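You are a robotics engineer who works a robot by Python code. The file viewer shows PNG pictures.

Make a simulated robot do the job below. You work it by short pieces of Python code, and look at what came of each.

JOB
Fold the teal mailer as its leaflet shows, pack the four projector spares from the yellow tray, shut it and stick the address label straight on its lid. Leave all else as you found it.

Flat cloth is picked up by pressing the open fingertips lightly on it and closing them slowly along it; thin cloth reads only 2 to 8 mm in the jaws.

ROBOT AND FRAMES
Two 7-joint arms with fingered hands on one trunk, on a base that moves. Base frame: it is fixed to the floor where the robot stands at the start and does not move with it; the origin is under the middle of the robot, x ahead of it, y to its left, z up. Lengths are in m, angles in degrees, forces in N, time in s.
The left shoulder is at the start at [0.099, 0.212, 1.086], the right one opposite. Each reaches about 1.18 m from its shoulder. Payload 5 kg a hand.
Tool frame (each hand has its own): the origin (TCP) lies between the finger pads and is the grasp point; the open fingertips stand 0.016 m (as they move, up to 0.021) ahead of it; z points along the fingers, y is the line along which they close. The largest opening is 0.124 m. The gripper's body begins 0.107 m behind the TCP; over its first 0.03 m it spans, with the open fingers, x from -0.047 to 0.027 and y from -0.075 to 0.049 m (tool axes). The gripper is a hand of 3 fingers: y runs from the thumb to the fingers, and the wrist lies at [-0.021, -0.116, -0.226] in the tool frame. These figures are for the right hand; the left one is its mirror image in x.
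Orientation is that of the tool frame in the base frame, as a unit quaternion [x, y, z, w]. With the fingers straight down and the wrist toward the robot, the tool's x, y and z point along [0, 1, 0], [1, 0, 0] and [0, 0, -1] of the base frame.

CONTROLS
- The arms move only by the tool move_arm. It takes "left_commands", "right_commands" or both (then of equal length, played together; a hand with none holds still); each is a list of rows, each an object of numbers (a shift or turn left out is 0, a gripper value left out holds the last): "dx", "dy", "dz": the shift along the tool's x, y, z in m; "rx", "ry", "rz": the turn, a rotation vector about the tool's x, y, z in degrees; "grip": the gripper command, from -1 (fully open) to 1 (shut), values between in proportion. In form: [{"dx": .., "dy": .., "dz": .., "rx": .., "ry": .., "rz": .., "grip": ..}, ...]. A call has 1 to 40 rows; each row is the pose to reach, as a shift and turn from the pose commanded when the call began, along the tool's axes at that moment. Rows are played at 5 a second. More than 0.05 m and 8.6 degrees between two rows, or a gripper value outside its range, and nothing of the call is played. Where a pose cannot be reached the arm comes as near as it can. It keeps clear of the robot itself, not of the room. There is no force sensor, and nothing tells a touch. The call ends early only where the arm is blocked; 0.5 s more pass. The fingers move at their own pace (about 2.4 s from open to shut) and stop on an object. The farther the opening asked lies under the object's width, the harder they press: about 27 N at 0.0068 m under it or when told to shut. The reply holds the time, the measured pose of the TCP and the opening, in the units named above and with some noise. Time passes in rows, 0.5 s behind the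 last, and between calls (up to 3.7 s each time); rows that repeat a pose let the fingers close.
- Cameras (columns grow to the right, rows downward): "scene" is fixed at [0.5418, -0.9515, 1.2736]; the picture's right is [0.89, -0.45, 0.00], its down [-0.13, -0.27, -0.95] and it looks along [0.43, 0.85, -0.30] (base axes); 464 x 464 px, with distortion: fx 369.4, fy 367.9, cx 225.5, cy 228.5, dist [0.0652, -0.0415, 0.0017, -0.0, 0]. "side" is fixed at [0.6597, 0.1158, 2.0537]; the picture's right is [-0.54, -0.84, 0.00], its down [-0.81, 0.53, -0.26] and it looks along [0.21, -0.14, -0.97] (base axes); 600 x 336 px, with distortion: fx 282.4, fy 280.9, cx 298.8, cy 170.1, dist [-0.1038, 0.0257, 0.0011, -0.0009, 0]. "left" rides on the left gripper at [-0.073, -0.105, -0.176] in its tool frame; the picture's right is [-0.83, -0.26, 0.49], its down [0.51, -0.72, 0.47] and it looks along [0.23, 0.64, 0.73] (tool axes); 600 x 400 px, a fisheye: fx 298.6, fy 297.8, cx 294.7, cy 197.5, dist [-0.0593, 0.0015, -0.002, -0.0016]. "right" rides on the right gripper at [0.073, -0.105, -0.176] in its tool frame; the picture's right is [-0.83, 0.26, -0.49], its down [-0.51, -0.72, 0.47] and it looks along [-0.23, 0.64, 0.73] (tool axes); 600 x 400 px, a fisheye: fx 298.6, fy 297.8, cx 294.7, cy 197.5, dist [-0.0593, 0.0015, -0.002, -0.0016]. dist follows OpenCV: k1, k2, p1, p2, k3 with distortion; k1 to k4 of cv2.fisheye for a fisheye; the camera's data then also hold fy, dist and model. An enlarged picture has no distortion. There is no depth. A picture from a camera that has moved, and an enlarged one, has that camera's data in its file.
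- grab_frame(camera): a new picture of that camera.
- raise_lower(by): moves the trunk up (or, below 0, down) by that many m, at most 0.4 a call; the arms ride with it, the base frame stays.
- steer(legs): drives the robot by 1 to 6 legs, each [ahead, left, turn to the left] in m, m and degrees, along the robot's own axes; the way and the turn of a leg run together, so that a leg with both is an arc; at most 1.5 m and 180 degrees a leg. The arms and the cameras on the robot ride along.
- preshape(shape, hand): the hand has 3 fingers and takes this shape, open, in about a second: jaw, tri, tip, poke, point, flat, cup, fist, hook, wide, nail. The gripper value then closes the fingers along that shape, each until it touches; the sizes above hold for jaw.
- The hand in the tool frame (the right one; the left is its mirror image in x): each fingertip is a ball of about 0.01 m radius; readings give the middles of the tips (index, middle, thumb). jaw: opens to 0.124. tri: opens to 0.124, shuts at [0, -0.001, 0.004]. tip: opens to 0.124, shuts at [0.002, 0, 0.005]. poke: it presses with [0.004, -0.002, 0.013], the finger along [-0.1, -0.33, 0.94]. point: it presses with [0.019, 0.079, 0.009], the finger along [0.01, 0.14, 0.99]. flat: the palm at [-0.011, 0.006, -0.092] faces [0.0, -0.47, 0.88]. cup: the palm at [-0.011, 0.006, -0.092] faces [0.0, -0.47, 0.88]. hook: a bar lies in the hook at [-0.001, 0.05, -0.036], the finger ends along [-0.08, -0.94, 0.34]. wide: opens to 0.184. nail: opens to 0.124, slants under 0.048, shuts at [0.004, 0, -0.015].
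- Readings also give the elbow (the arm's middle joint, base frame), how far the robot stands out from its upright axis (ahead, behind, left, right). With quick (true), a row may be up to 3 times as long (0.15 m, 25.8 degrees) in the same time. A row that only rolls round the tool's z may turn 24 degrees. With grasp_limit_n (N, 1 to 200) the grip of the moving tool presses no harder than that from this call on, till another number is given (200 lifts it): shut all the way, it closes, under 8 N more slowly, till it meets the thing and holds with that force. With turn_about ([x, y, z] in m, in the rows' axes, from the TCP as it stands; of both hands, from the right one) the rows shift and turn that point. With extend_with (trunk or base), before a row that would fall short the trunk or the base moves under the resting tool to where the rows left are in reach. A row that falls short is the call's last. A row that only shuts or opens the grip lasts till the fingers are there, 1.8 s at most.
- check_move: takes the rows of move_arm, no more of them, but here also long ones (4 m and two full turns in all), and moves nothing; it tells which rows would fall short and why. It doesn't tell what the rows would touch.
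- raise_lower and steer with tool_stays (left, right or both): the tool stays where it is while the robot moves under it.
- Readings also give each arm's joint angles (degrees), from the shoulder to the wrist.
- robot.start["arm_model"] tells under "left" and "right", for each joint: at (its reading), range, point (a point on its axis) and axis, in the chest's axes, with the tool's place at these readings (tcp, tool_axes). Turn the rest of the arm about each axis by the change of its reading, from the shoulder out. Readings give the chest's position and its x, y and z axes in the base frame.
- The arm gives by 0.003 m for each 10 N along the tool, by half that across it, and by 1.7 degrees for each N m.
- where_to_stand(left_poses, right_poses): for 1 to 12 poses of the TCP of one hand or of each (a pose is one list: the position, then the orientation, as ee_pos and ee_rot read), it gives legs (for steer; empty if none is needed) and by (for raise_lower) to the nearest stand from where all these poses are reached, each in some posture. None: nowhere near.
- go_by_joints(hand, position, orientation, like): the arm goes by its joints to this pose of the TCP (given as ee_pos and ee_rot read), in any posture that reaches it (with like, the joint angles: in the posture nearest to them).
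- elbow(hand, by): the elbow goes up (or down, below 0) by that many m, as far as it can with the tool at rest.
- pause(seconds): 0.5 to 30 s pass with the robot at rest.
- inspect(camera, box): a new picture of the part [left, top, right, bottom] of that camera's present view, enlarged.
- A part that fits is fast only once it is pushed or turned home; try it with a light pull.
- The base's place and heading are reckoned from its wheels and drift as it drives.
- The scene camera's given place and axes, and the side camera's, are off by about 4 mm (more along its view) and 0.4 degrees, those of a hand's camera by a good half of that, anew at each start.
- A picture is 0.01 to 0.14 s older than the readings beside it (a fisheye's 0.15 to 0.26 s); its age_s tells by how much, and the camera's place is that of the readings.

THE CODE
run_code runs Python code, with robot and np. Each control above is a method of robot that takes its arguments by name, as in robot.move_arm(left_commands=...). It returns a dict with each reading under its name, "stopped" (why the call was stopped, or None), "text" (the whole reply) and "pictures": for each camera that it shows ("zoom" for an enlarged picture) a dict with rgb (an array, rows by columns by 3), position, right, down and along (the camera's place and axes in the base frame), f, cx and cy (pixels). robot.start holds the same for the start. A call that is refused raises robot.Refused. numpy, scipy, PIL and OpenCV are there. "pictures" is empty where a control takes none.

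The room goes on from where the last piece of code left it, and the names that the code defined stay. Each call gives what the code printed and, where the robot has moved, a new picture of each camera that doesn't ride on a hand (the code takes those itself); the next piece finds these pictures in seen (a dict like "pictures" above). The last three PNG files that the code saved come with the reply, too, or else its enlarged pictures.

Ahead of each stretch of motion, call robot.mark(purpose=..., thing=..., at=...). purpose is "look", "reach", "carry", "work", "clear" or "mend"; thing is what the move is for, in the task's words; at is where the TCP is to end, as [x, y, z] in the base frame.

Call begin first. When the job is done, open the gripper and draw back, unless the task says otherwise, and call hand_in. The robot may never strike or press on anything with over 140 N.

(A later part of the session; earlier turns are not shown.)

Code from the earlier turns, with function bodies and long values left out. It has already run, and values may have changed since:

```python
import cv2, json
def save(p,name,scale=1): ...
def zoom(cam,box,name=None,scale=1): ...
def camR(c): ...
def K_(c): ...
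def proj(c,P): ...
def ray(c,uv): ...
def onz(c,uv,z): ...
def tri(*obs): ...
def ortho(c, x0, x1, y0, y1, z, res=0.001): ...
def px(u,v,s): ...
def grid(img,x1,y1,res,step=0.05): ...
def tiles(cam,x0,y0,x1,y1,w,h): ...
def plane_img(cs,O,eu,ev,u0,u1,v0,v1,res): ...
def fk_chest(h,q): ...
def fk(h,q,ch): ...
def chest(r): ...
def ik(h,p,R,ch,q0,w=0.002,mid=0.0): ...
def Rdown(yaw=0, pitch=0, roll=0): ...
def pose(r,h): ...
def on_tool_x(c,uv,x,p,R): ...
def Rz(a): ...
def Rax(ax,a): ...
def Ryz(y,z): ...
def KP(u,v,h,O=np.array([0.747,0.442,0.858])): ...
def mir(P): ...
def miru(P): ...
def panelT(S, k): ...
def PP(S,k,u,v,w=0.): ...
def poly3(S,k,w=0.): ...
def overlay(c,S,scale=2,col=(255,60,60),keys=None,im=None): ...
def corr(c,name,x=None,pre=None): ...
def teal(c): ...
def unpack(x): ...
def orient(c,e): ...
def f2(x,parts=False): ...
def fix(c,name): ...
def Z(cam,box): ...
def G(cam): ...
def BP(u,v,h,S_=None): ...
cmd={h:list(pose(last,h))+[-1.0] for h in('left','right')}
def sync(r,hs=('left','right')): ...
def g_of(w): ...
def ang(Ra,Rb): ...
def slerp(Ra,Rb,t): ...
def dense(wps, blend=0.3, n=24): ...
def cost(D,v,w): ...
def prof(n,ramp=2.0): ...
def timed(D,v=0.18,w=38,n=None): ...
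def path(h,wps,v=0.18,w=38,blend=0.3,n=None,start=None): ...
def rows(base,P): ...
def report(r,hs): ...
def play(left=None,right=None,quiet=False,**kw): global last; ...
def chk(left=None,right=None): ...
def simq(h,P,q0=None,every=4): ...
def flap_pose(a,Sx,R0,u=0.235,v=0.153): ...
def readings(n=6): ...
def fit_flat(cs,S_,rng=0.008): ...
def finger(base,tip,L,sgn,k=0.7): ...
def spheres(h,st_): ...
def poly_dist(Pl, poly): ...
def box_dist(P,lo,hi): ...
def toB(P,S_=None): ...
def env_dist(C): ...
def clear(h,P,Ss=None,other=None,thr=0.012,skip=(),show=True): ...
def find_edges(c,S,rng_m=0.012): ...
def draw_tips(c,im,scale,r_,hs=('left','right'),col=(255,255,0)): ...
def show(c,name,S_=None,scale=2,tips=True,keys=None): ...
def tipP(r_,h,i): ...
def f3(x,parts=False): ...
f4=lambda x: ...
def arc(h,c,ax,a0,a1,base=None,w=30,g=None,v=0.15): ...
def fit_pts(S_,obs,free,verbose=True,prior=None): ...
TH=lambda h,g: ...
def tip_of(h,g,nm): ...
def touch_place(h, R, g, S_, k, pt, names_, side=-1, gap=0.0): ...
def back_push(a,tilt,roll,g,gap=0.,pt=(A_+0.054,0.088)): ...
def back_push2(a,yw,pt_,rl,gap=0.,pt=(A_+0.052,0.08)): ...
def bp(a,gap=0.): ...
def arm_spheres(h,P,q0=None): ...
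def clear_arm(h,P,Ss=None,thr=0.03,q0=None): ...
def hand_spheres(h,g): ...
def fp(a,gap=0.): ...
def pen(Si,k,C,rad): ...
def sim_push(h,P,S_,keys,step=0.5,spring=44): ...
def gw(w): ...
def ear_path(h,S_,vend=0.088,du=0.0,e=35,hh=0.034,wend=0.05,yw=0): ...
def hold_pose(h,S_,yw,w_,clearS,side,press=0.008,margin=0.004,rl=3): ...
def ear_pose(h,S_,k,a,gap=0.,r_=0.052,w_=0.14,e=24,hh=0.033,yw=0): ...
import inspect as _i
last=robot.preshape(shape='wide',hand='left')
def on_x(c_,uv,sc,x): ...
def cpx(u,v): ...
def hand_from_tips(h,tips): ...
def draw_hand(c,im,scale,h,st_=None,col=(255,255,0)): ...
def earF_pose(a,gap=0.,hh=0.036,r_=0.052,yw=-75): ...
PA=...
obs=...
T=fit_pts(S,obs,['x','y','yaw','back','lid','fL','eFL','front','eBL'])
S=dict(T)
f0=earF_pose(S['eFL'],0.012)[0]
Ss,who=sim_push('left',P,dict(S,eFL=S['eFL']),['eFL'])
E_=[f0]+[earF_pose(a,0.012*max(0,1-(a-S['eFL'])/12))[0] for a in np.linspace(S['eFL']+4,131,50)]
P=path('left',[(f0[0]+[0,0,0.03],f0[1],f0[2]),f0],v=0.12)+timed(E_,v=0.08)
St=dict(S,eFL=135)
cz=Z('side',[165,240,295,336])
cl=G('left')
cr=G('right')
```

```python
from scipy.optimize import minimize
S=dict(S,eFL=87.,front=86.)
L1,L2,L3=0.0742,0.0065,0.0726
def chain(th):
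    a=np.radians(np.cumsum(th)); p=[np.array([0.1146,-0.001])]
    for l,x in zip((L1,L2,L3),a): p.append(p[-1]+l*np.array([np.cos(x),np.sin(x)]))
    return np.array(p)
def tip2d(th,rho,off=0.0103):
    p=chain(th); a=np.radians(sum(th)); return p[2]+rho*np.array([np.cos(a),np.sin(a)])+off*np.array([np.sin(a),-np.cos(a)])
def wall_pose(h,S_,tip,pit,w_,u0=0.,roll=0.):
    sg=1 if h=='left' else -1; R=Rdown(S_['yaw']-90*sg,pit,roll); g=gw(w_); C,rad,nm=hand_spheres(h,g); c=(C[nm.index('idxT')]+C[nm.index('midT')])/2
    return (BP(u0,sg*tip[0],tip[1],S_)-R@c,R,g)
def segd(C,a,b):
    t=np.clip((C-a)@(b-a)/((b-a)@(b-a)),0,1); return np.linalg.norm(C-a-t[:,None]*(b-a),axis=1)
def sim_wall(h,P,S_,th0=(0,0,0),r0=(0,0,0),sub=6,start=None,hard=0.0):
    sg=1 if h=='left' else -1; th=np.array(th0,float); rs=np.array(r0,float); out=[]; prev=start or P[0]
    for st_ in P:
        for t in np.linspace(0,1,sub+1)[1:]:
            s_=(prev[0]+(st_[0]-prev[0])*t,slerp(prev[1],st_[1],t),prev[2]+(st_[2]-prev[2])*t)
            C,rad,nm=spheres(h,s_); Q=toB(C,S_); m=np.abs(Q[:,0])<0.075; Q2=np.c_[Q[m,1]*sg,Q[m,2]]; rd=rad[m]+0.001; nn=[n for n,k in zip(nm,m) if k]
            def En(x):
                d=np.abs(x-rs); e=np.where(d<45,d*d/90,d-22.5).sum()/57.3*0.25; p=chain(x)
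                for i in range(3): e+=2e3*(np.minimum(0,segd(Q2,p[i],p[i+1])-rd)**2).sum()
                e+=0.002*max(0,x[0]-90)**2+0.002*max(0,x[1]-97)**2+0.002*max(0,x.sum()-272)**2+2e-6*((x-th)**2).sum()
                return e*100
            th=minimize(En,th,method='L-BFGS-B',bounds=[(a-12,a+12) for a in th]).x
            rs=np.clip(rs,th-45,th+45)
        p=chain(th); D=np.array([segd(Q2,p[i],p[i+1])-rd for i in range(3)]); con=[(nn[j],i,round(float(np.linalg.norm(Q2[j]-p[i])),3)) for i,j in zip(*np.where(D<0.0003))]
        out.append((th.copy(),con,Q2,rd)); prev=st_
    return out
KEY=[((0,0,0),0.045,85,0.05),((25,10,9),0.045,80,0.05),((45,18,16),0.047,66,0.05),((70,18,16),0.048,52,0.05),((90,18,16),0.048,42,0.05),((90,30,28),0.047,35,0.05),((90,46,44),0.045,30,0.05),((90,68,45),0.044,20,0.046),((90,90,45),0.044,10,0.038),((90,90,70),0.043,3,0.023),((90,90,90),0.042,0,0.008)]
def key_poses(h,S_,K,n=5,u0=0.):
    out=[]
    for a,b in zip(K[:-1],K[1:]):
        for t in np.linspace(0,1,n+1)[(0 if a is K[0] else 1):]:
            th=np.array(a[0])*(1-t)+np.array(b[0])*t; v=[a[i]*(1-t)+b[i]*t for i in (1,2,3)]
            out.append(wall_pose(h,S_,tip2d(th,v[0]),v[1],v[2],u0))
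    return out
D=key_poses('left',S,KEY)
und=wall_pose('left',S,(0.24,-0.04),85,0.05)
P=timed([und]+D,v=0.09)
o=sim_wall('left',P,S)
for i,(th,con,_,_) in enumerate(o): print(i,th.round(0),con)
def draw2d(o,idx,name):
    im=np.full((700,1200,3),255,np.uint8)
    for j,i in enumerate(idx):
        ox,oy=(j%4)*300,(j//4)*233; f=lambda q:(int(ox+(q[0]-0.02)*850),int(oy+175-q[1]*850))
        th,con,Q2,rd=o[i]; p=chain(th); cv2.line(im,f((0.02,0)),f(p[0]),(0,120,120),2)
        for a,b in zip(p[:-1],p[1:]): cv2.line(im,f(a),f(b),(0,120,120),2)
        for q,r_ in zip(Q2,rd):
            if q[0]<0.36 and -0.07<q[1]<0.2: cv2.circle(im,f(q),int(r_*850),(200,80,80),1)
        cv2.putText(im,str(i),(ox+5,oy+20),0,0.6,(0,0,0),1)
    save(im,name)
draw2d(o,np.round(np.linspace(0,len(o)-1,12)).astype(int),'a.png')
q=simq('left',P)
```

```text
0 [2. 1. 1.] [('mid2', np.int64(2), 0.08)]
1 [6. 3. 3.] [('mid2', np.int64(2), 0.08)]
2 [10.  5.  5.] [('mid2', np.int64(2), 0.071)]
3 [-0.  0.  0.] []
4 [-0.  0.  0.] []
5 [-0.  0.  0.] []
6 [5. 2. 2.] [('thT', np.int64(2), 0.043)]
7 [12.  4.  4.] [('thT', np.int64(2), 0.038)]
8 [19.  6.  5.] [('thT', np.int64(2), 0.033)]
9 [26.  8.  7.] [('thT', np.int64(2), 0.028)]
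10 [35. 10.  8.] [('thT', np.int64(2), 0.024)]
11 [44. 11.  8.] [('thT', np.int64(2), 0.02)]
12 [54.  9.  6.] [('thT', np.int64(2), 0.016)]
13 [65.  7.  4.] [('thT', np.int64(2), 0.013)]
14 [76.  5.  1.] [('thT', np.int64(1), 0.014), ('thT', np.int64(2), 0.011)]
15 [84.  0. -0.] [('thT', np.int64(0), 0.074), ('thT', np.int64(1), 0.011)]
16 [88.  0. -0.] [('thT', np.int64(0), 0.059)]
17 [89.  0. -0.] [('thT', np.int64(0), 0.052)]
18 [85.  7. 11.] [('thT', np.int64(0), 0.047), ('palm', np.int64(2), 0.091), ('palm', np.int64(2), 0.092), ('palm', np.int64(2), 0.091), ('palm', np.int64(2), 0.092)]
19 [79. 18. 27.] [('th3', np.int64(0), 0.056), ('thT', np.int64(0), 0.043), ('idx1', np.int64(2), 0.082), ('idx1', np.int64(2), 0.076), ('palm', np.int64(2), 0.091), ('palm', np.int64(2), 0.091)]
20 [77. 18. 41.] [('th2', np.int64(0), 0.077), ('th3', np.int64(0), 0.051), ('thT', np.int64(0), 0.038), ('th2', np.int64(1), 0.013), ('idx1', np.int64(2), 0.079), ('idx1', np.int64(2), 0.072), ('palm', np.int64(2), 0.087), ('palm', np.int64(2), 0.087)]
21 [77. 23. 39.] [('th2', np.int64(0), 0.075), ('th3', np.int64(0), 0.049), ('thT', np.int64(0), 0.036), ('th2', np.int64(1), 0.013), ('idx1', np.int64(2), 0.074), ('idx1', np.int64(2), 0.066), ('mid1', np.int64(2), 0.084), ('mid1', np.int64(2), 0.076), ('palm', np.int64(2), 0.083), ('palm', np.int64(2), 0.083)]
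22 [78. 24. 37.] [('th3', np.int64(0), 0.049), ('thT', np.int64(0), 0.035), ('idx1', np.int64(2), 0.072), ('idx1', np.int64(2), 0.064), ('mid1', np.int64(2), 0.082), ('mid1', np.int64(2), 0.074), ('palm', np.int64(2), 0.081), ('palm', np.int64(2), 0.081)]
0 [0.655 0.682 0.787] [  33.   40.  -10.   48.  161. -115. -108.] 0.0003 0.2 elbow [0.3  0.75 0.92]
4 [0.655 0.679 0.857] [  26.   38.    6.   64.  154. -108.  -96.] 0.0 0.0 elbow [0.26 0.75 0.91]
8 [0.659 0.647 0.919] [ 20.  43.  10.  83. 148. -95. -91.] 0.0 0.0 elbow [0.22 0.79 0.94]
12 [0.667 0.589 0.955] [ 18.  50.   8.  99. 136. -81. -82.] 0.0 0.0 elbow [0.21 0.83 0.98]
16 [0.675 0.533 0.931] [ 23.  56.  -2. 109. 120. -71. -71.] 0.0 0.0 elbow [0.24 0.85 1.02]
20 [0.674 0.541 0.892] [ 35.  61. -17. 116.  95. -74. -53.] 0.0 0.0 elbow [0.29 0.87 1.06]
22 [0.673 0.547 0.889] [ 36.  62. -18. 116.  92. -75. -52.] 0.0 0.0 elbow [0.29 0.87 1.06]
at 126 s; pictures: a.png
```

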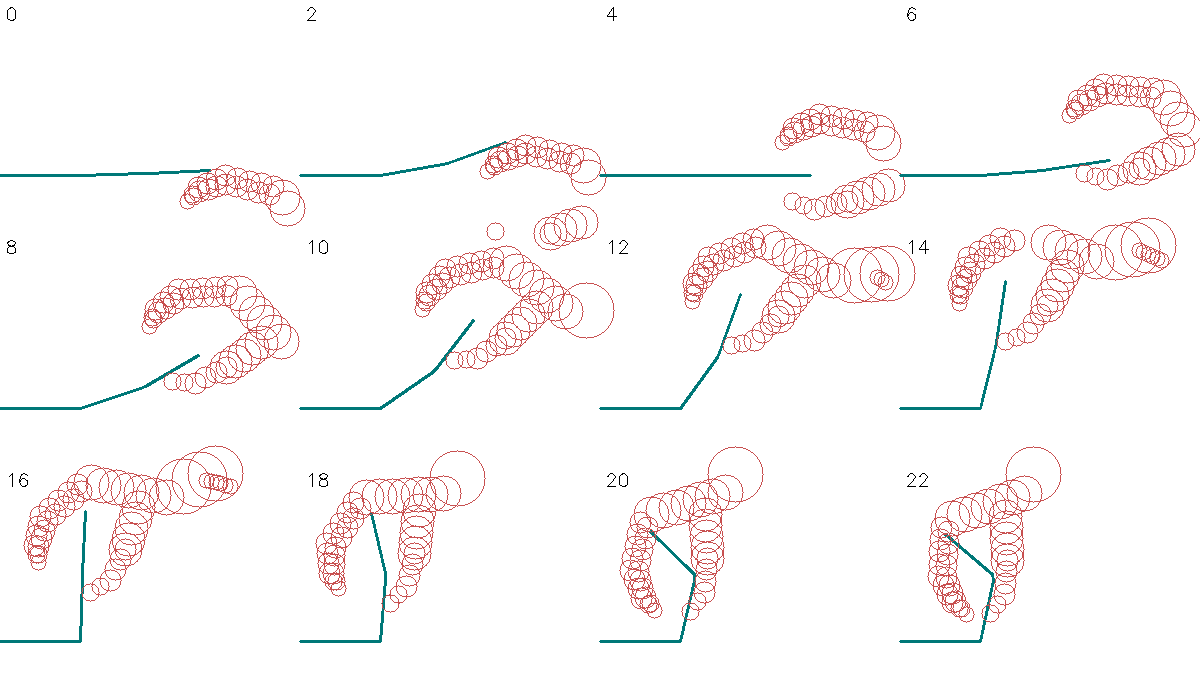

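```python
def roll_pose(h,S_,th,rho,pit,w_,u0=0.,gap=0.,yw=90,T_=0.003):
    sg=1 if h=='left' else -1; R=Rdown(S_['yaw']-yw*sg,pit,0); g=gw(w_); C,rad,nm=hand_spheres(h,g)
    m=[i for i,n in enumerate(nm) if n[:3] in('idx','mid') and C[i,2]>-0.075]
    Q=(C[m]@R.T)@Rz(S_['yaw']); Q2=np.c_[Q[:,1]*sg,Q[:,2]]; a=np.radians(sum(th)); d=np.array([np.cos(a),np.sin(a)]); n=np.array([np.sin(a),-np.cos(a)])
    s=Q2@n-rad[m]; wt=np.exp(-(s-s.min())/T_); wt/=wt.sum(); p=chain(th)[2]
    t2=p+d*(rho-(Q2@d)@wt)+n*(0.001+gap-s.min()); um=Q[[nm[i] in('idxT','midT') for i in m],0].mean()
    return (BP(u0-um,sg*t2[0],t2[1],S_),R,g)
def key_poses(h,S_,K,n=5,u0=0.):
    out=[]
    for a,b in zip(K[:-1],K[1:]):
        for t in np.linspace(0,1,n+1)[(0 if a is K[0] else 1):]:
            th=np.array(a[0])*(1-t)+np.array(b[0])*t; v=[a[i]*(1-t)+b[i]*t for i in (1,2,3)]
            out.append(roll_pose(h,S_,th,v[0],v[1],v[2],u0))
    X=np.array([o[0] for o in out]); Xs=X.copy()
    for _ in range(4): Xs[1:-1]=0.25*Xs[:-2]+0.5*Xs[1:-1]+0.25*Xs[2:]
    return [(x,o[1],o[2]) for x,o in zip(Xs,out)]
KEY=[((0,0,0),0.04,62,0.05),((25,10,9),0.04,62,0.05),((45,18,16),0.044,58,0.05),((70,18,16),0.046,50,0.05),((90,18,16),0.046,43,0.05),((90,30,28),0.045,37,0.05),((90,46,44),0.044,30,0.05),((90,68,45),0.044,20,0.046),((90,90,45),0.044,10,0.038),((90,90,70),0.043,3,0.023),((90,90,90),0.042,0,0.008)]
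D=key_poses('left',S,KEY)
und=(D[0][0]-[0,0,0.02],D[0][1],D[0][2])
P=timed([und]+D,v=0.09)
o=sim_wall('left',P,S,start=und)
for i,(th,con,_,_) in enumerate(o): print(i,toB(P[i][0]).round(3),th.round(0),[(a,int(b),c_) for a,b,c_ in con])
draw2d(o,np.round(np.linspace(0,len(o)-1,12)).astype(int),'a.png')
q=simq('left',P)
```

```text
0 [-0.004  0.207 -0.104] [0. 0. 0.] []
1 [-0.004  0.21  -0.087] [2. 1. 1.] [('mid1', 2, 0.067)]
2 [-0.004  0.217 -0.071] [8. 2. 2.] [('mid1', 2, 0.032), ('mid2', 2, 0.032)]
3 [-0.004  0.221 -0.054] [14.  5.  4.] [('mid1', 2, 0.038), ('mid2', 2, 0.038)]
4 [-0.004  0.224 -0.036] [19.  8.  7.] [('mid1', 2, 0.044), ('mid2', 2, 0.044)]
5 [-0.004  0.224 -0.019] [23. 10.  9.] [('mid1', 2, 0.051), ('mid2', 2, 0.051)]
6 [-0.004  0.225 -0.001] [29. 11.  9.] [('mid1', 2, 0.059), ('mid2', 2, 0.059), ('mid2', 2, 0.048), ('mid2', 2, 0.037), ('mid2', 2, 0.026)]
7 [-0.004  0.224  0.017] [34. 12. 10.] [('mid2', 2, 0.034)]
8 [-0.004  0.22   0.034] [38. 16. 14.] [('mid2', 2, 0.041)]
9 [-0.004  0.213  0.05 ] [41. 20. 17.] [('mid2', 2, 0.049)]
10 [-0.004  0.203  0.065] [47. 21. 19.] [('idxT', 2, 0.034), ('mid2', 2, 0.055), ('midT', 2, 0.034)]
11 [-0.004  0.191  0.077] [29.  7.  5.] [('thT', 2, 0.025)]
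12 [-0.004  0.176  0.087] [39.  8.  6.] [('thT', 2, 0.02)]
13 [-0.004  0.161  0.095] [49.  9.  6.] [('thT', 2, 0.016)]
14 [-0.004  0.144  0.1  ] [60.  7.  3.] [('thT', 2, 0.012)]
15 [-0.004  0.126  0.101] [72.  4.  0.] [('thT', 1, 0.013), ('thT', 2, 0.011)]
16 [-0.004  0.11   0.094] [81.  0. -0.] [('thT', 0, 0.074), ('thT', 1, 0.011)]
17 [-0.004  0.1    0.079] [86.  0. -0.] [('thT', 0, 0.061)]
18 [-0.004  0.096  0.067] [88.  0. -0.] [('thT', 0, 0.052)]
19 [-0.004  0.097  0.057] [89. -2. -4.] [('thT', 0, 0.047), ('palm', 2, 0.092), ('palm', 2, 0.09), ('palm', 2, 0.092), ('palm', 2, 0.09)]
20 [-0.004  0.099  0.048] [ 92.  -5. -13.] [('th1', 2, 0.082), ('th1', 2, 0.071), ('palm', 2, 0.09), ('palm', 2, 0.085), ('palm', 2, 0.09), ('palm', 2, 0.085)]
21 [-0.004  0.105  0.039] [ 97.   2. -30.] [('th1', 2, 0.08), ('th1', 2, 0.069), ('palm', 2, 0.093), ('palm', 2, 0.085), ('palm', 2, 0.093), ('palm', 2, 0.085)]
22 [-0.004  0.11   0.035] [100.   4. -38.] [('th1', 2, 0.08), ('th1', 2, 0.07), ('palm', 2, 0.092), ('palm', 2, 0.083), ('palm', 2, 0.092), ('palm', 2, 0.083)]
23 [-0.004  0.111  0.034] [100.   4. -40.] [('th1', 2, 0.08), ('th1', 2, 0.07), ('palm', 2, 0.092), ('palm', 2, 0.082), ('palm', 2, 0.092), ('palm', 2, 0.082)]
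0 [0.66  0.642 0.748] [  27.   32.   10.   63.  127. -106. -102.] 0.0 0.0 elbow [0.26 0.72 0.88]
4 [0.658 0.658 0.816] [  24.   37.   11.   72.  134. -102.  -96.] 0.0 0.0 elbow [0.24 0.75 0.91]
8 [0.658 0.654 0.887] [ 21.  40.  14.  83. 136. -97. -88.] 0.0 0.0 elbow [0.23 0.77 0.92]
12 [0.664 0.611 0.94 ] [ 20.  43.  14.  95. 132. -89. -80.] 0.0 0.0 elbow [0.22 0.79 0.94]
16 [0.673 0.545 0.947] [ 22.  47.   7. 107. 120. -80. -71.] 0.0 0.0 elbow [0.23 0.81 0.96]
20 [0.675 0.534 0.901] [ 30.  55.  -7. 115.  96. -78. -56.] 0.0 0.0 elbow [0.27 0.84 1.01]
23 [0.673 0.547 0.887] [ 33.  56. -12. 116.  89. -81. -52.] 0.0 0.0 elbow [0.29 0.85 1.02]
at 126 s; pictures: a.png
```

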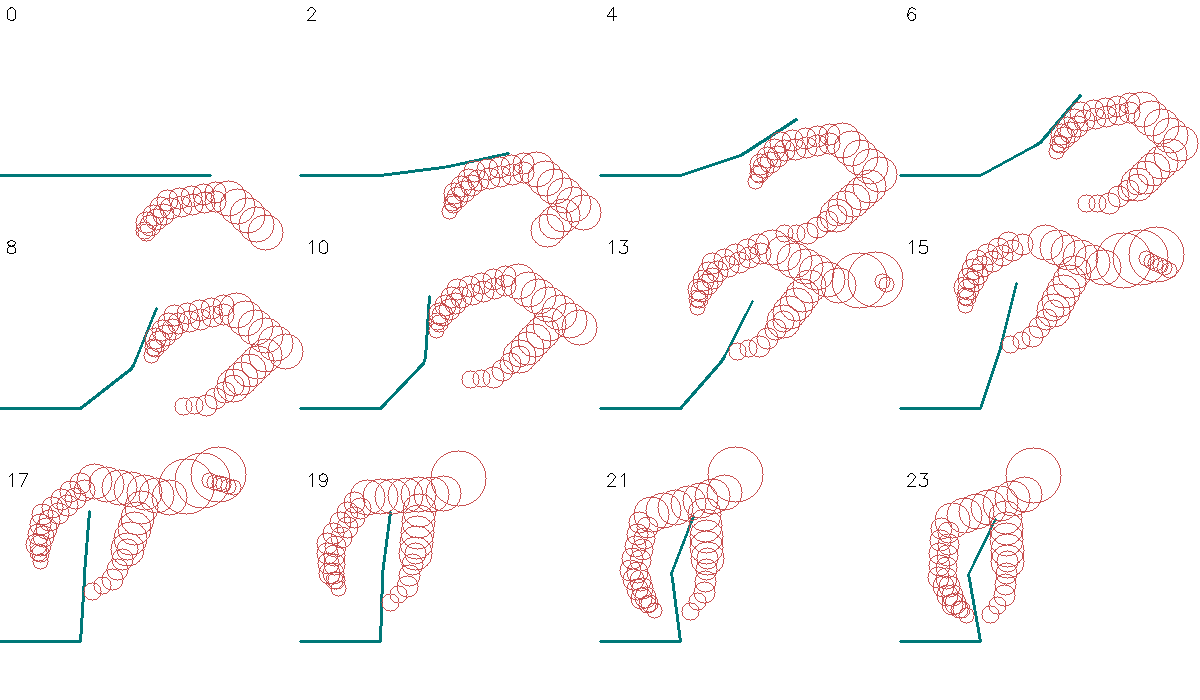

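```python
exec(_i.getsource(sim_wall).replace("(a-12,a+12)","(a-2.5,a+2.5)").replace("sub=6","sub=14").replace("2e3*","2e4*"))
o=sim_wall('left',P,S,start=und)
for i,(th,con,_,_) in enumerate(o): print(i,toB(P[i][0]).round(3),th.round(0),[(a,int(b),c_) for a,b,c_ in con])
draw2d(o,[6,10,12,14,15,16,17,18,19,20,21,23],'a.png')
```

```text
0 [-0.004  0.207 -0.104] [0. 0. 0.] []
1 [-0.004  0.21  -0.087] [2. 1. 1.] [('mid1', 2, 0.067)]
2 [-0.004  0.217 -0.071] [8. 2. 2.] [('mid1', 2, 0.032), ('mid2', 2, 0.032)]
3 [-0.004  0.221 -0.054] [14.  5.  4.] [('mid1', 2, 0.038), ('mid2', 2, 0.038)]
4 [-0.004  0.224 -0.036] [19.  8.  7.] [('mid1', 2, 0.044), ('mid2', 2, 0.044)]
5 [-0.004  0.224 -0.019] [23. 10.  9.] [('mid1', 2, 0.051), ('mid2', 2, 0.051)]
6 [-0.004  0.225 -0.001] [29. 11.  9.] [('mid1', 2, 0.059), ('mid2', 2, 0.059), ('mid2', 2, 0.048), ('mid2', 2, 0.037), ('mid2', 2, 0.026)]
7 [-0.004  0.224  0.017] [35. 12. 10.] [('mid2', 2, 0.034)]
8 [-0.004  0.22   0.034] [38. 16. 14.] [('mid2', 2, 0.041)]
9 [-0.004  0.213  0.05 ] [41. 20. 17.] [('mid2', 2, 0.049)]
10 [-0.004  0.203  0.065] [46. 21. 19.] [('idxT', 2, 0.035), ('mid2', 2, 0.055), ('midT', 2, 0.035)]
11 [-0.004  0.191  0.077] [57. 18. 15.] [('idxT', 2, 0.036), ('midT', 2, 0.036)]
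12 [-0.004  0.176  0.087] [64. 19. 17.] [('idxT', 2, 0.04), ('midT', 2, 0.04)]
13 [-0.004  0.161  0.095] [71. 20. 18.] [('idxT', 2, 0.043), ('midT', 2, 0.043)]
14 [-0.004  0.144  0.1  ] [79. 21. 18.] [('idxT', 2, 0.045), ('midT', 2, 0.045)]
15 [-0.004  0.126  0.101] [87. 21. 18.] [('idxT', 2, 0.045), ('midT', 2, 0.045)]
16 [-0.004  0.11   0.094] [90. 30. 27.] [('idxT', 2, 0.045), ('midT', 2, 0.045)]
17 [-0.004  0.1    0.079] [90. 43. 39.] [('idxT', 2, 0.045), ('midT', 2, 0.045)]
18 [-0.004  0.096  0.067] [89. 63. 41.] [('thT', 0, 0.052), ('idxT', 2, 0.046), ('midT', 2, 0.046)]
19 [-0.004  0.097  0.057] [89. 79. 41.] [('thT', 0, 0.047), ('idxT', 2, 0.046), ('midT', 2, 0.046)]
20 [-0.004  0.099  0.048] [88. 95. 41.] [('thT', 0, 0.043), ('idxT', 2, 0.047), ('midT', 2, 0.047)]
21 [-0.004  0.105  0.039] [89. 97. 62.] [('thT', 0, 0.038), ('idxT', 2, 0.045), ('midT', 2, 0.045)]
22 [-0.004  0.11   0.035] [89. 97. 77.] [('thT', 0, 0.035), ('idxT', 2, 0.044), ('midT', 2, 0.044)]
23 [-0.004  0.111  0.034] [89. 97. 82.] [('thT', 0, 0.034), ('idxT', 2, 0.044), ('midT', 2, 0.044)]
at 126 s; pictures: a.png
```

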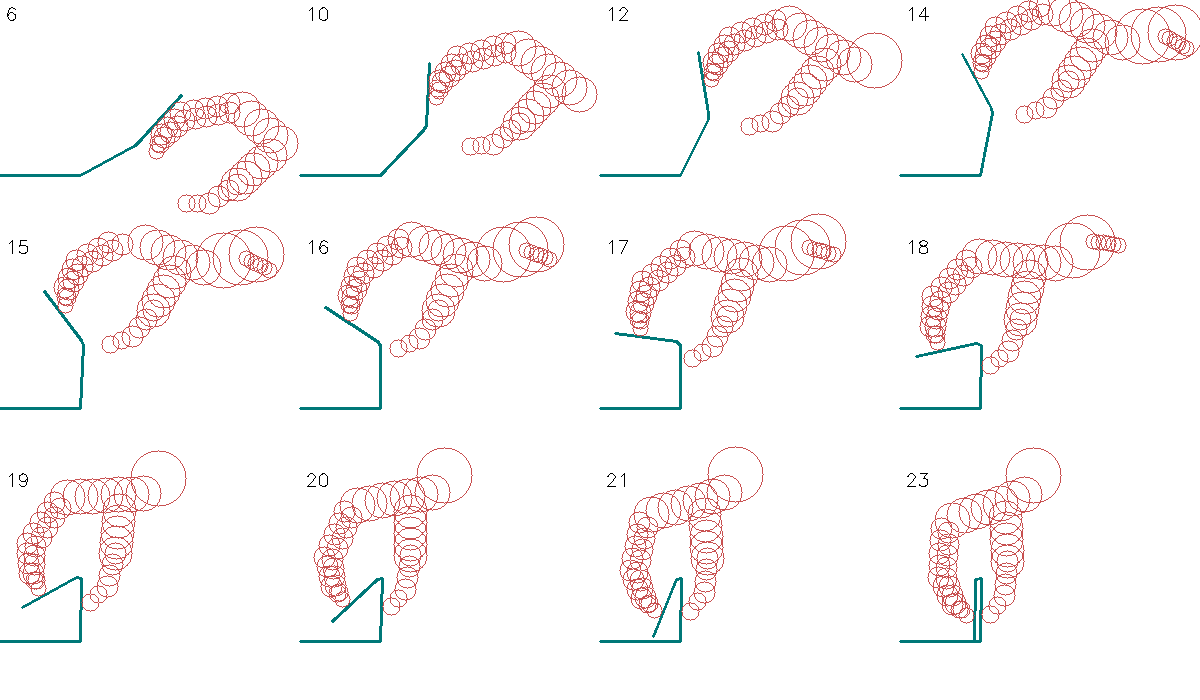

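```python
c0=cmd['left']; b0=toB(c0[0]); bu=toB(und[0]); Ru=und[1]; gu=und[2]
PLa=path('left',[(BP(b0[0]+0.002,b0[1]+0.035,b0[2]+0.004),None,None),(BP(-0.02,0.22,0.058),slerp(c0[1],Ru,0.3),gw(0.03)),(BP(-0.01,0.345,0.04),slerp(c0[1],Ru,0.7),gu),(BP(bu[0],0.325,-0.10),Ru,gu),(BP(bu[0],bu[1]+0.01,-0.108),Ru,gu),D[0]],v=0.2,w=38,blend=0.42)
r0=cmd['right']; print(toB(r0[0]))
HR2=(BP(0,-0.047,0.0087),r0[1],gw(0.045))
PRa=[tuple(r0)]*2+path('right',[(r0[0]+[0,0,0.022],None,None),(HR2[0]+[0,0,0.022],None,HR2[2]),HR2],v=0.06,blend=0.4)
print(len(PLa),len(PRa))
clear('left',PLa,S,other=PRa,thr=0.012); clear('right',PRa,S,other=PLa,thr=0.012,skip=('table',)); clear_arm('left',PLa,S)
Pw=timed(D,v=0.08)
o=sim_wall('left',Pw,S,start=D[0]); Ss=[dict(S,oL=t[0][0],sL=t[0][1],iL=t[0][2]) for t in o]
for i,(th,con,_,_) in enumerate(o): print(i,toB(Pw[i][0]).round(3),th.round(0))
hr=(HR2[0]+[0,0,0.008],HR2[1],HR2[2])
clear('left',Pw,Ss,other=[hr],thr=0.015,skip=('iL','oL','sL')); clear('right',[hr]*len(Pw),Ss,thr=0.015,skip=('table','base'))
chk(PLa+Pw,PRa)
```

```text
[ 0.0006 -0.015   0.0087]
14 10
left 14 rows: eBL/mid2 6@0, eBL/mid3 8@0, eBL/midT 9@0, eFL/idx1 11@0, eFL/idx2 -6@0, eFL/idx3 -4@0, eFL/idxT -5@0, eFL/mid2 -4@0, eFL/mid3 -7@0, eFL/midT -10@0, iL/idx1 7@13, iL/mid1 -2@13, iL/mid2 5@13, iL/palm 6@13
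right 10 rows: base/idx2 8@9, base/idx3 2@9, base/idxT -5@9, base/mid2 8@9, base/mid3 3@9, base/midT -4@9, base/th3 7@9, base/thT -5@0, eFR/th1 4@9, eFR/th2 7@9
left arm: 
0 [-0.004  0.211 -0.086] [3. 1. 1.]
1 [-0.004  0.216 -0.071] [7. 2. 2.]
2 [-0.004  0.221 -0.056] [13.  5.  4.]
3 [-0.004  0.223 -0.041] [18.  7.  6.]
4 [-0.004  0.224 -0.025] [22.  9.  8.]
5 [-0.004  0.225 -0.01 ] [25. 12. 10.]
6 [-0.004  0.224  0.006] [32. 10.  8.]
7 [-0.004  0.223  0.021] [36. 13. 11.]
8 [-0.004  0.219  0.037] [39. 16. 14.]
9 [-0.004  0.213  0.051] [42. 20. 18.]
10 [-0.004  0.204  0.064] [46. 22. 19.]
11 [-0.004  0.193  0.075] [56. 18. 15.]
12 [-0.004  0.181  0.085] [62. 19. 16.]
13 [-0.004  0.167  0.093] [68. 20. 17.]
14 [-0.004  0.152  0.098] [75. 21. 18.]
15 [-0.004  0.137  0.1  ] [82. 21. 18.]
16 [-0.004  0.121  0.1  ] [90. 21. 18.]
17 [-0.004  0.108  0.092] [90. 32. 28.]
18 [-0.004  0.1    0.079] [90. 44. 39.]
19 [-0.004  0.096  0.067] [89. 63. 41.]
20 [-0.004  0.097  0.057] [89. 79. 41.]
21 [-0.004  0.099  0.048] [88. 95. 41.]
22 [-0.004  0.105  0.039] [89. 97. 62.]
23 [-0.004  0.11   0.035] [89. 97. 77.]
24 [-0.004  0.111  0.034] [89. 97. 82.]
left 25 rows: eBL/mid3 12@24, eBL/midT 5@24, eBL/th3 15@24, eBL/thT 7@24, eFL/idx3 13@24, eFL/idxT 8@24, eFL/th2 13@24, eFL/th3 7@24, eFL/thT -1@24
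right 25 rows: eBR/th2 14@0, eFR/th1 8@0, eFR/th2 7@0
every row is in reach
left fingertips at the last pose, as now bent (base frame): [[0.668, 0.526, 0.883], [0.692, 0.53, 0.883], [0.671, 0.567, 0.884]]
right fingertips at the last pose, as now bent (base frame): [[0.691, 0.439, 0.857], [0.716, 0.438, 0.858], [0.697, 0.337, 0.858]]
at 126 s; pictures: scene, side
```

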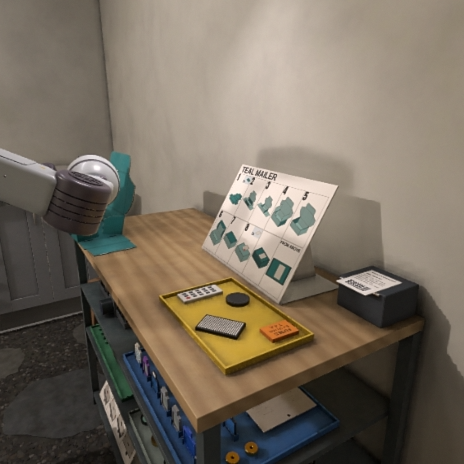

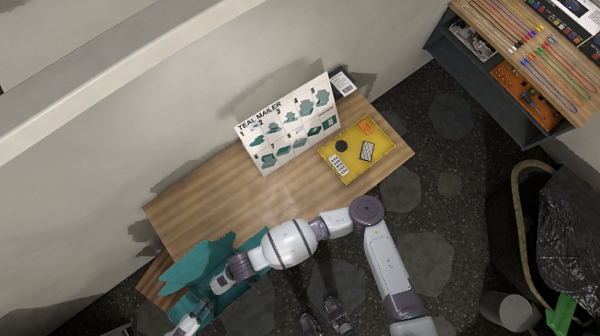

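```python
PLa=path('left',[(BP(b0[0]+0.002,b0[1]+0.035,b0[2]+0.004),None,None),(BP(-0.02,0.22,0.06),slerp(c0[1],Ru,0.3),gw(0.03)),(BP(-0.01,0.35,0.045),slerp(c0[1],Ru,0.7),gu),(BP(bu[0],0.33,-0.105),Ru,gu),(BP(bu[0],bu[1],-0.108),Ru,gu)],v=0.18,w=38,blend=0.42)
HR2=(BP(0,-0.042,0.0087),r0[1],gw(0.045))
PRa=[tuple(r0)]*3+path('right',[(r0[0]+[0,0,0.022],None,None),(HR2[0]+[0,0,0.022],None,HR2[2]),HR2],v=0.05,blend=0.4)
print(len(PLa),len(PRa))
o=clear('left',PLa,S,other=PRa,thr=0.022,skip=('eFL','eBL'))
robot.mark(purpose='reach',thing='teal mailer: left side panel',at=[float(x) for x in PLa[-1][0]])
play(PLa,PRa)
cz=Z('side',[165,240,295,336]); show(cz,'a.png',S,scale=2)
cl=G('left'); show(cl,'b.png',S,scale=2)
cr=G('right'); show(cr,'c.png',S,scale=2)
```

```text
15 11
left 15 rows: iL/idx1 21@14, iL/mid1 11@14, iL/mid2 19@12, iL/palm 16@14, oL/th3 20@0, oL/thT 15@0, sL/thT 22@1, table/thT 17@0
t 129.4 rows 15
left pos [0.6615 0.6422 0.7446] err mm [ 1.4  0.3 -0.2] deg [-0.1 -0.1 -0.2] w 0.0481 q [27.2, 34.9, 5.6, 62.4, 131.2, -104.8, -104.0] 
   tips [[-0.0091, 0.0341, 0.0046], [0.016, 0.035, 0.0053], [0.0001, -0.0359, 0.0036]]
right pos [0.6975 0.3974 0.8695] err mm [0.5 2.2 8. ] deg [-0.   0.   0.1] w 0.0456 q [87.0, 26.8, -83.5, 109.9, 68.1, -54.7, -7.9] 
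   tips [[0.0081, 0.0344, 0.0053], [-0.0151, 0.0321, 0.0052], [-0.0001, -0.0322, 0.0031]]
at 129 s; pictures: scene, side, a.png, b.png, c.png
```

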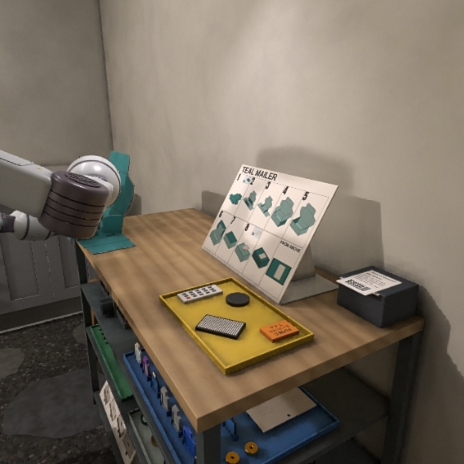

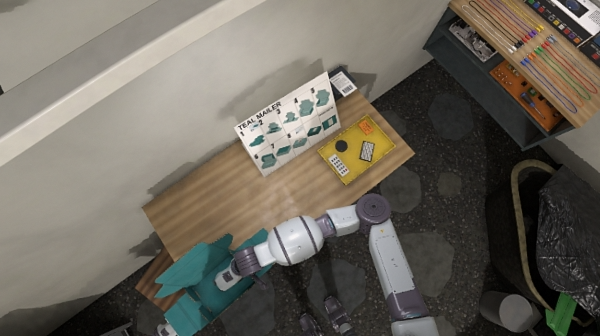

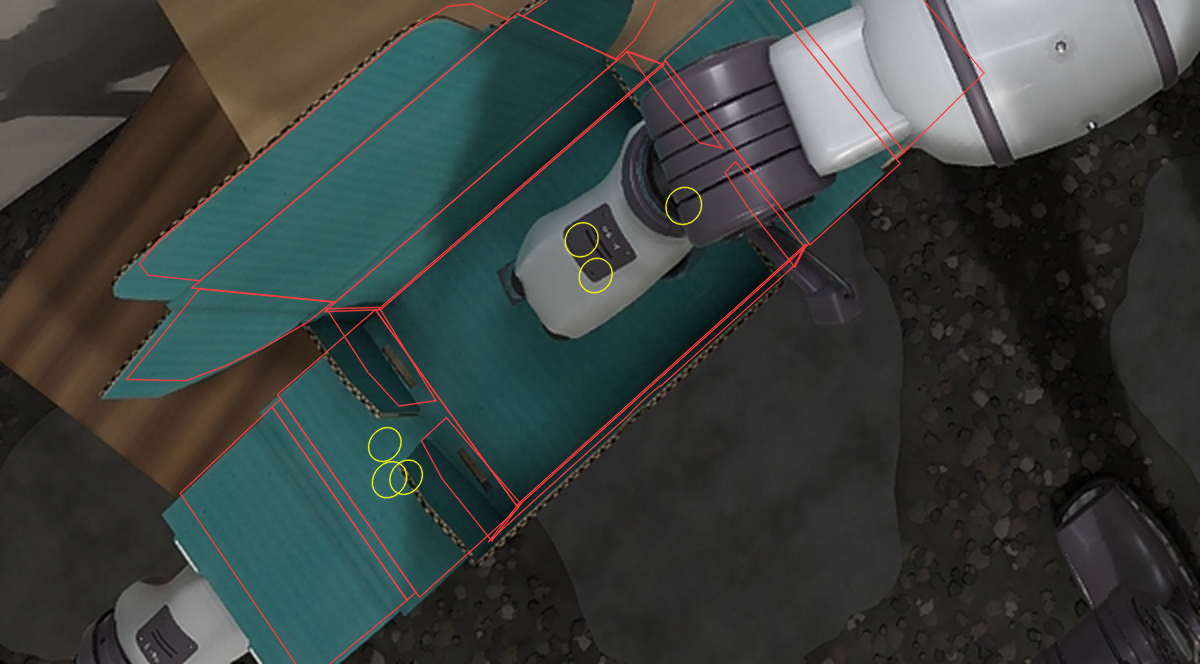

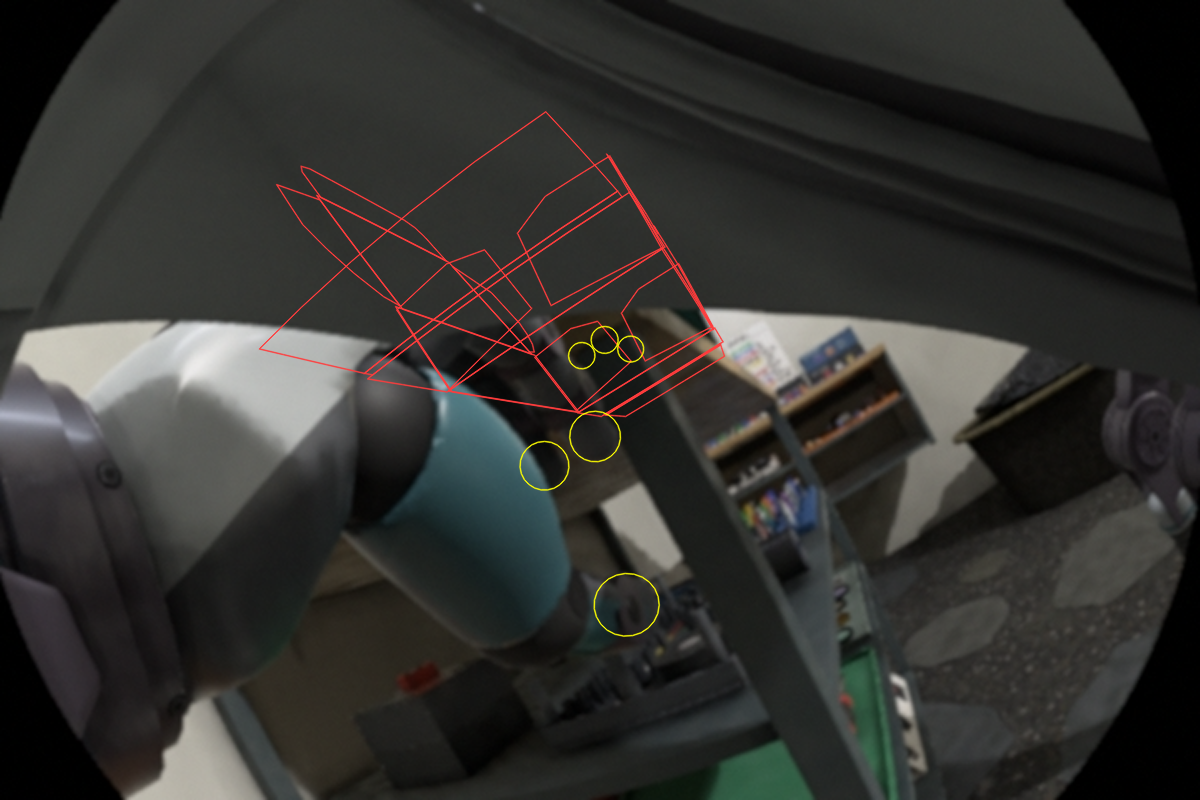

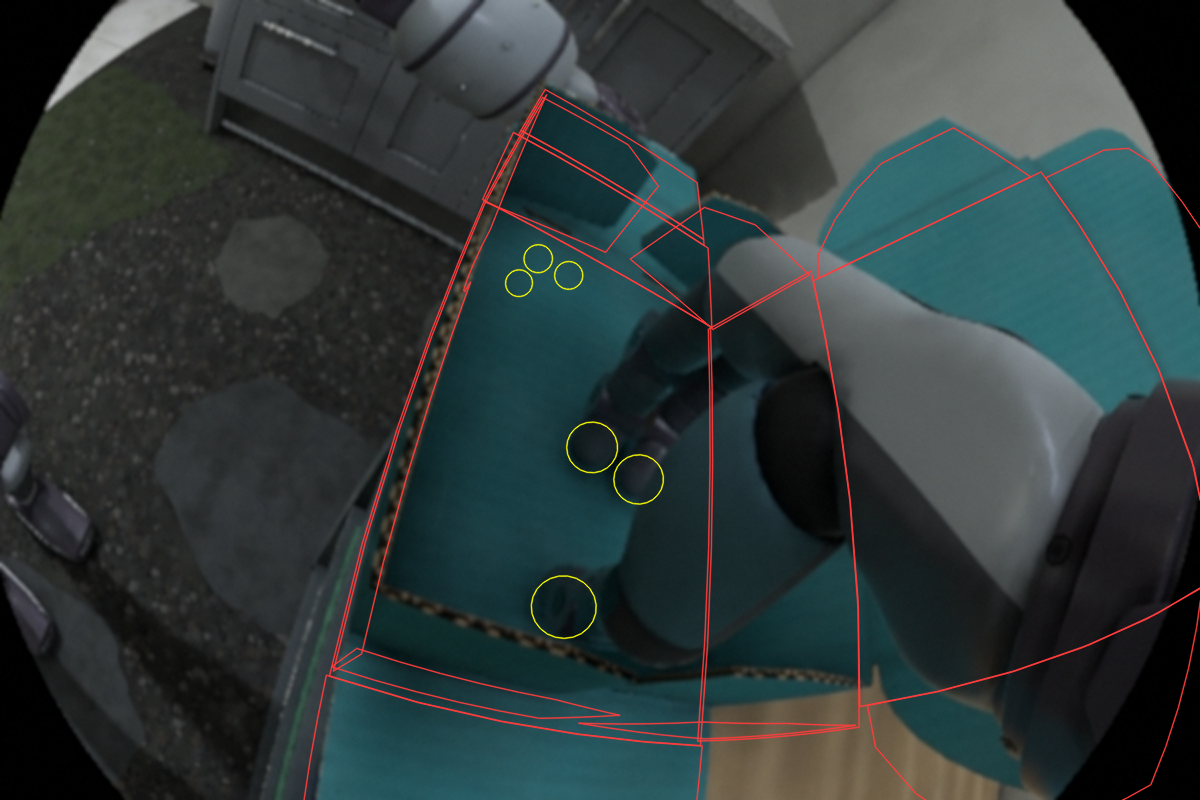

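```python
obs=[(cz,2,(163,515),'iL',(0.0678,0.2654)),(cz,2,(103,396),'fL',(0.2618,0.1675)),(cz,2,(168,306),'lid',(0.2908,0.1047)),(cz,2,(306,324),'back',(0.1461,0.1125)),(cz,2,(473,558),'front',(-0.1458,0.1125)),(cz,2,(383,416),'eBL',(0.1283,0.1816)),(cz,2,(402,456),'eFL',(-0.1283,0.1816)),
(cr,2,(943,118),'fL',(0.2618,0.1675)),(cr,2,(696,171),'iL',(0.0678,0.2654)),(cr,2,(608,227),'eFL',(-0.0774,0.1816)),(cr,2,(660,158),'eFL',(-0.1283,0.1816)),(cr,2,(640,237),'eBL',(0.0774,0.1816)),(cr,2,(377,588),'front',(-0.1458,-0.1125)),(cr,2,(868,684),'back',(0.1461,-0.1125)),(cr,2,(638,680),'eFR',(-0.141,-0.1574))]
T=fit_pts(S,obs,['x','y','yaw','back','lid','fL','eFL','front','eBL','eFR'])
print(toB(T['O']))
show(cz,'a.png',T,scale=2); show(cr,'b.png',T,scale=2)
clear('right',[(*pose(last,'right'),cmd['right'][2])],T,thr=0.012)
```

```text
{'x': 0.691, 'y': 0.4496, 'yaw': 8.4, 'back': 78.4, 'lid': -1.4, 'fL': 1.5, 'eFL': 85.5, 'front': 84.8, 'eBL': 91.9, 'eFR': 80.7} res mm [ 2.   0.7  0.6  2.3  0.6  1.8  3.3  1.   1.9  3.3  4.7  4.9  2.7  2.6 16.8]
[0.0013 0.0128 0.    ]
right 1 rows: base/idx3 10@0, base/idxT 3@0, base/mid3 11@0, base/midT 4@0, base/thT 3@0, eFR/th1 11@0, eFR/th2 12@0, table/idxT 5@0, table/midT 6@0, table/thT 5@0
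at 129 s; pictures: a.png, b.png
```

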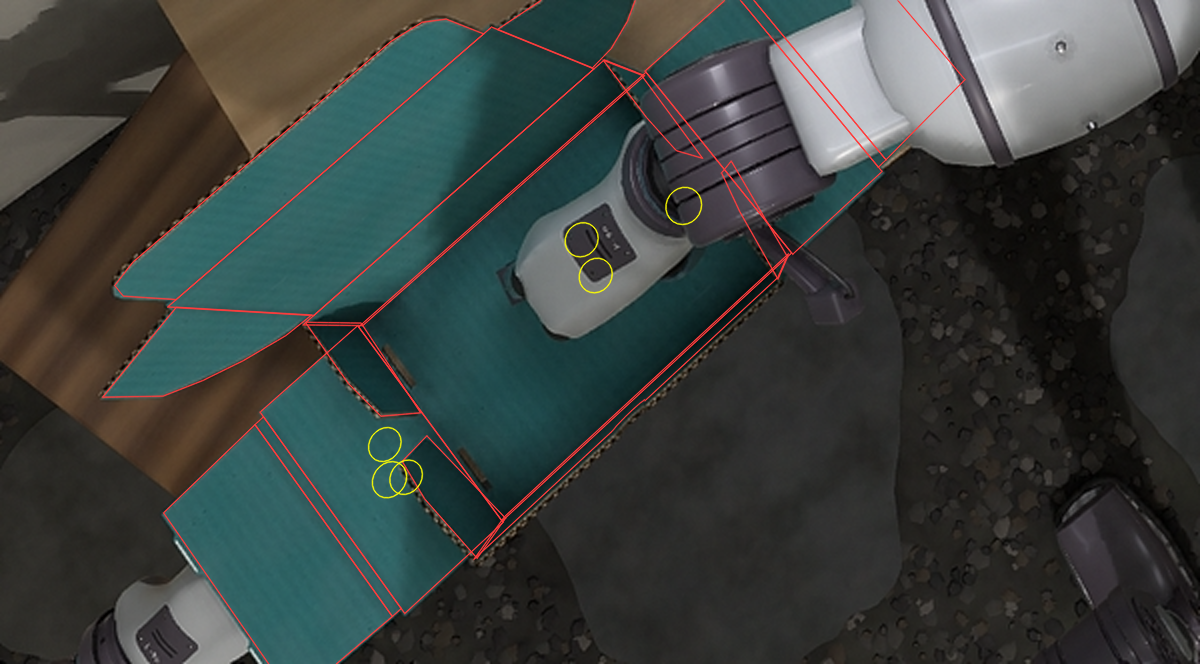

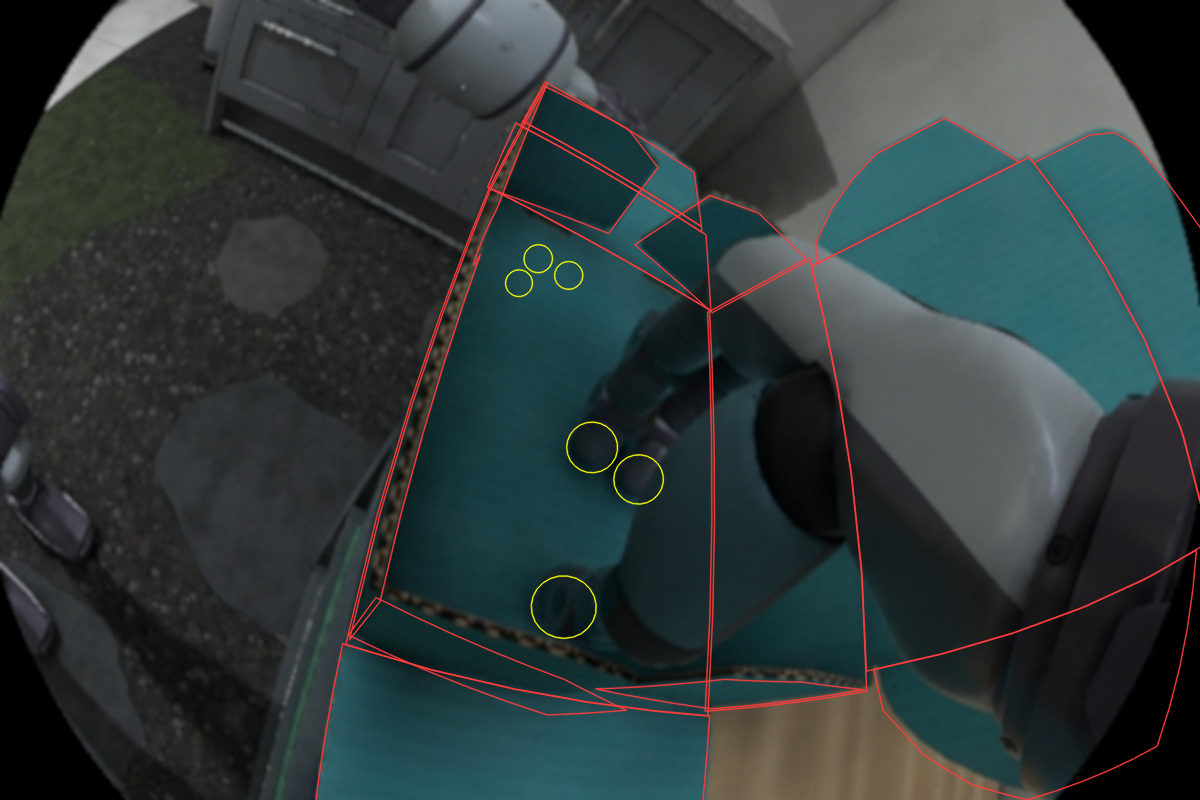

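```python
S=dict(T,eFR=90.)
D=key_poses('left',S,KEY)
k1=5*6+2   # up to about 10 degrees past level
Pw=timed([tuple(cmd['left'])]+D[:k1+1],v=0.085)
o=sim_wall('left',Pw,S,start=tuple(cmd['left'])); print([t[0].round(0).tolist() for t in o][::3],o[-1][0],o[-1][1],len(Pw))
robot.mark(purpose='work',thing='teal mailer: left side wall',at=[float(x) for x in Pw[-1][0]])
play(Pw,grasp_limit_n=25)
th=o[-1][0]; St=dict(S,oL=th[0],sL=th[1],iL=th[2])
cz=Z('side',[165,240,295,336]); show(cz,'a.png',St,scale=2)
cl=G('left'); show(cl,'b.png',St,scale=2)
cr=G('right'); show(cr,'c.png',St,scale=2)
```

```text
[[0.0, 0.0, 0.0], [13.0, 4.0, 4.0], [25.0, 12.0, 11.0], [40.0, 17.0, 15.0], [58.0, 18.0, 16.0], [79.0, 21.0, 18.0], [90.0, 41.0, 37.0]] [89.0462 58.9079 40.547 ] [('thT', np.int64(0), 0.054), ('idxT', np.int64(2), 0.046), ('midT', np.int64(2), 0.046)] 21
t 134.1 rows 21
left pos [0.6725 0.5459 0.924 ] err mm [-0.6  1.1  1.8] deg [-0.2 -0.2 -0.1] w 0.0485 q [23.0, 53.9, 1.1, 110.1, 113.3, -74.8, -67.4] 
   tips [[-0.008, 0.036, 0.0051], [0.0158, 0.0341, 0.0051], [0.0002, -0.0351, 0.0031]]
at 134 s; pictures: scene, side, a.png, b.png, c.png
```

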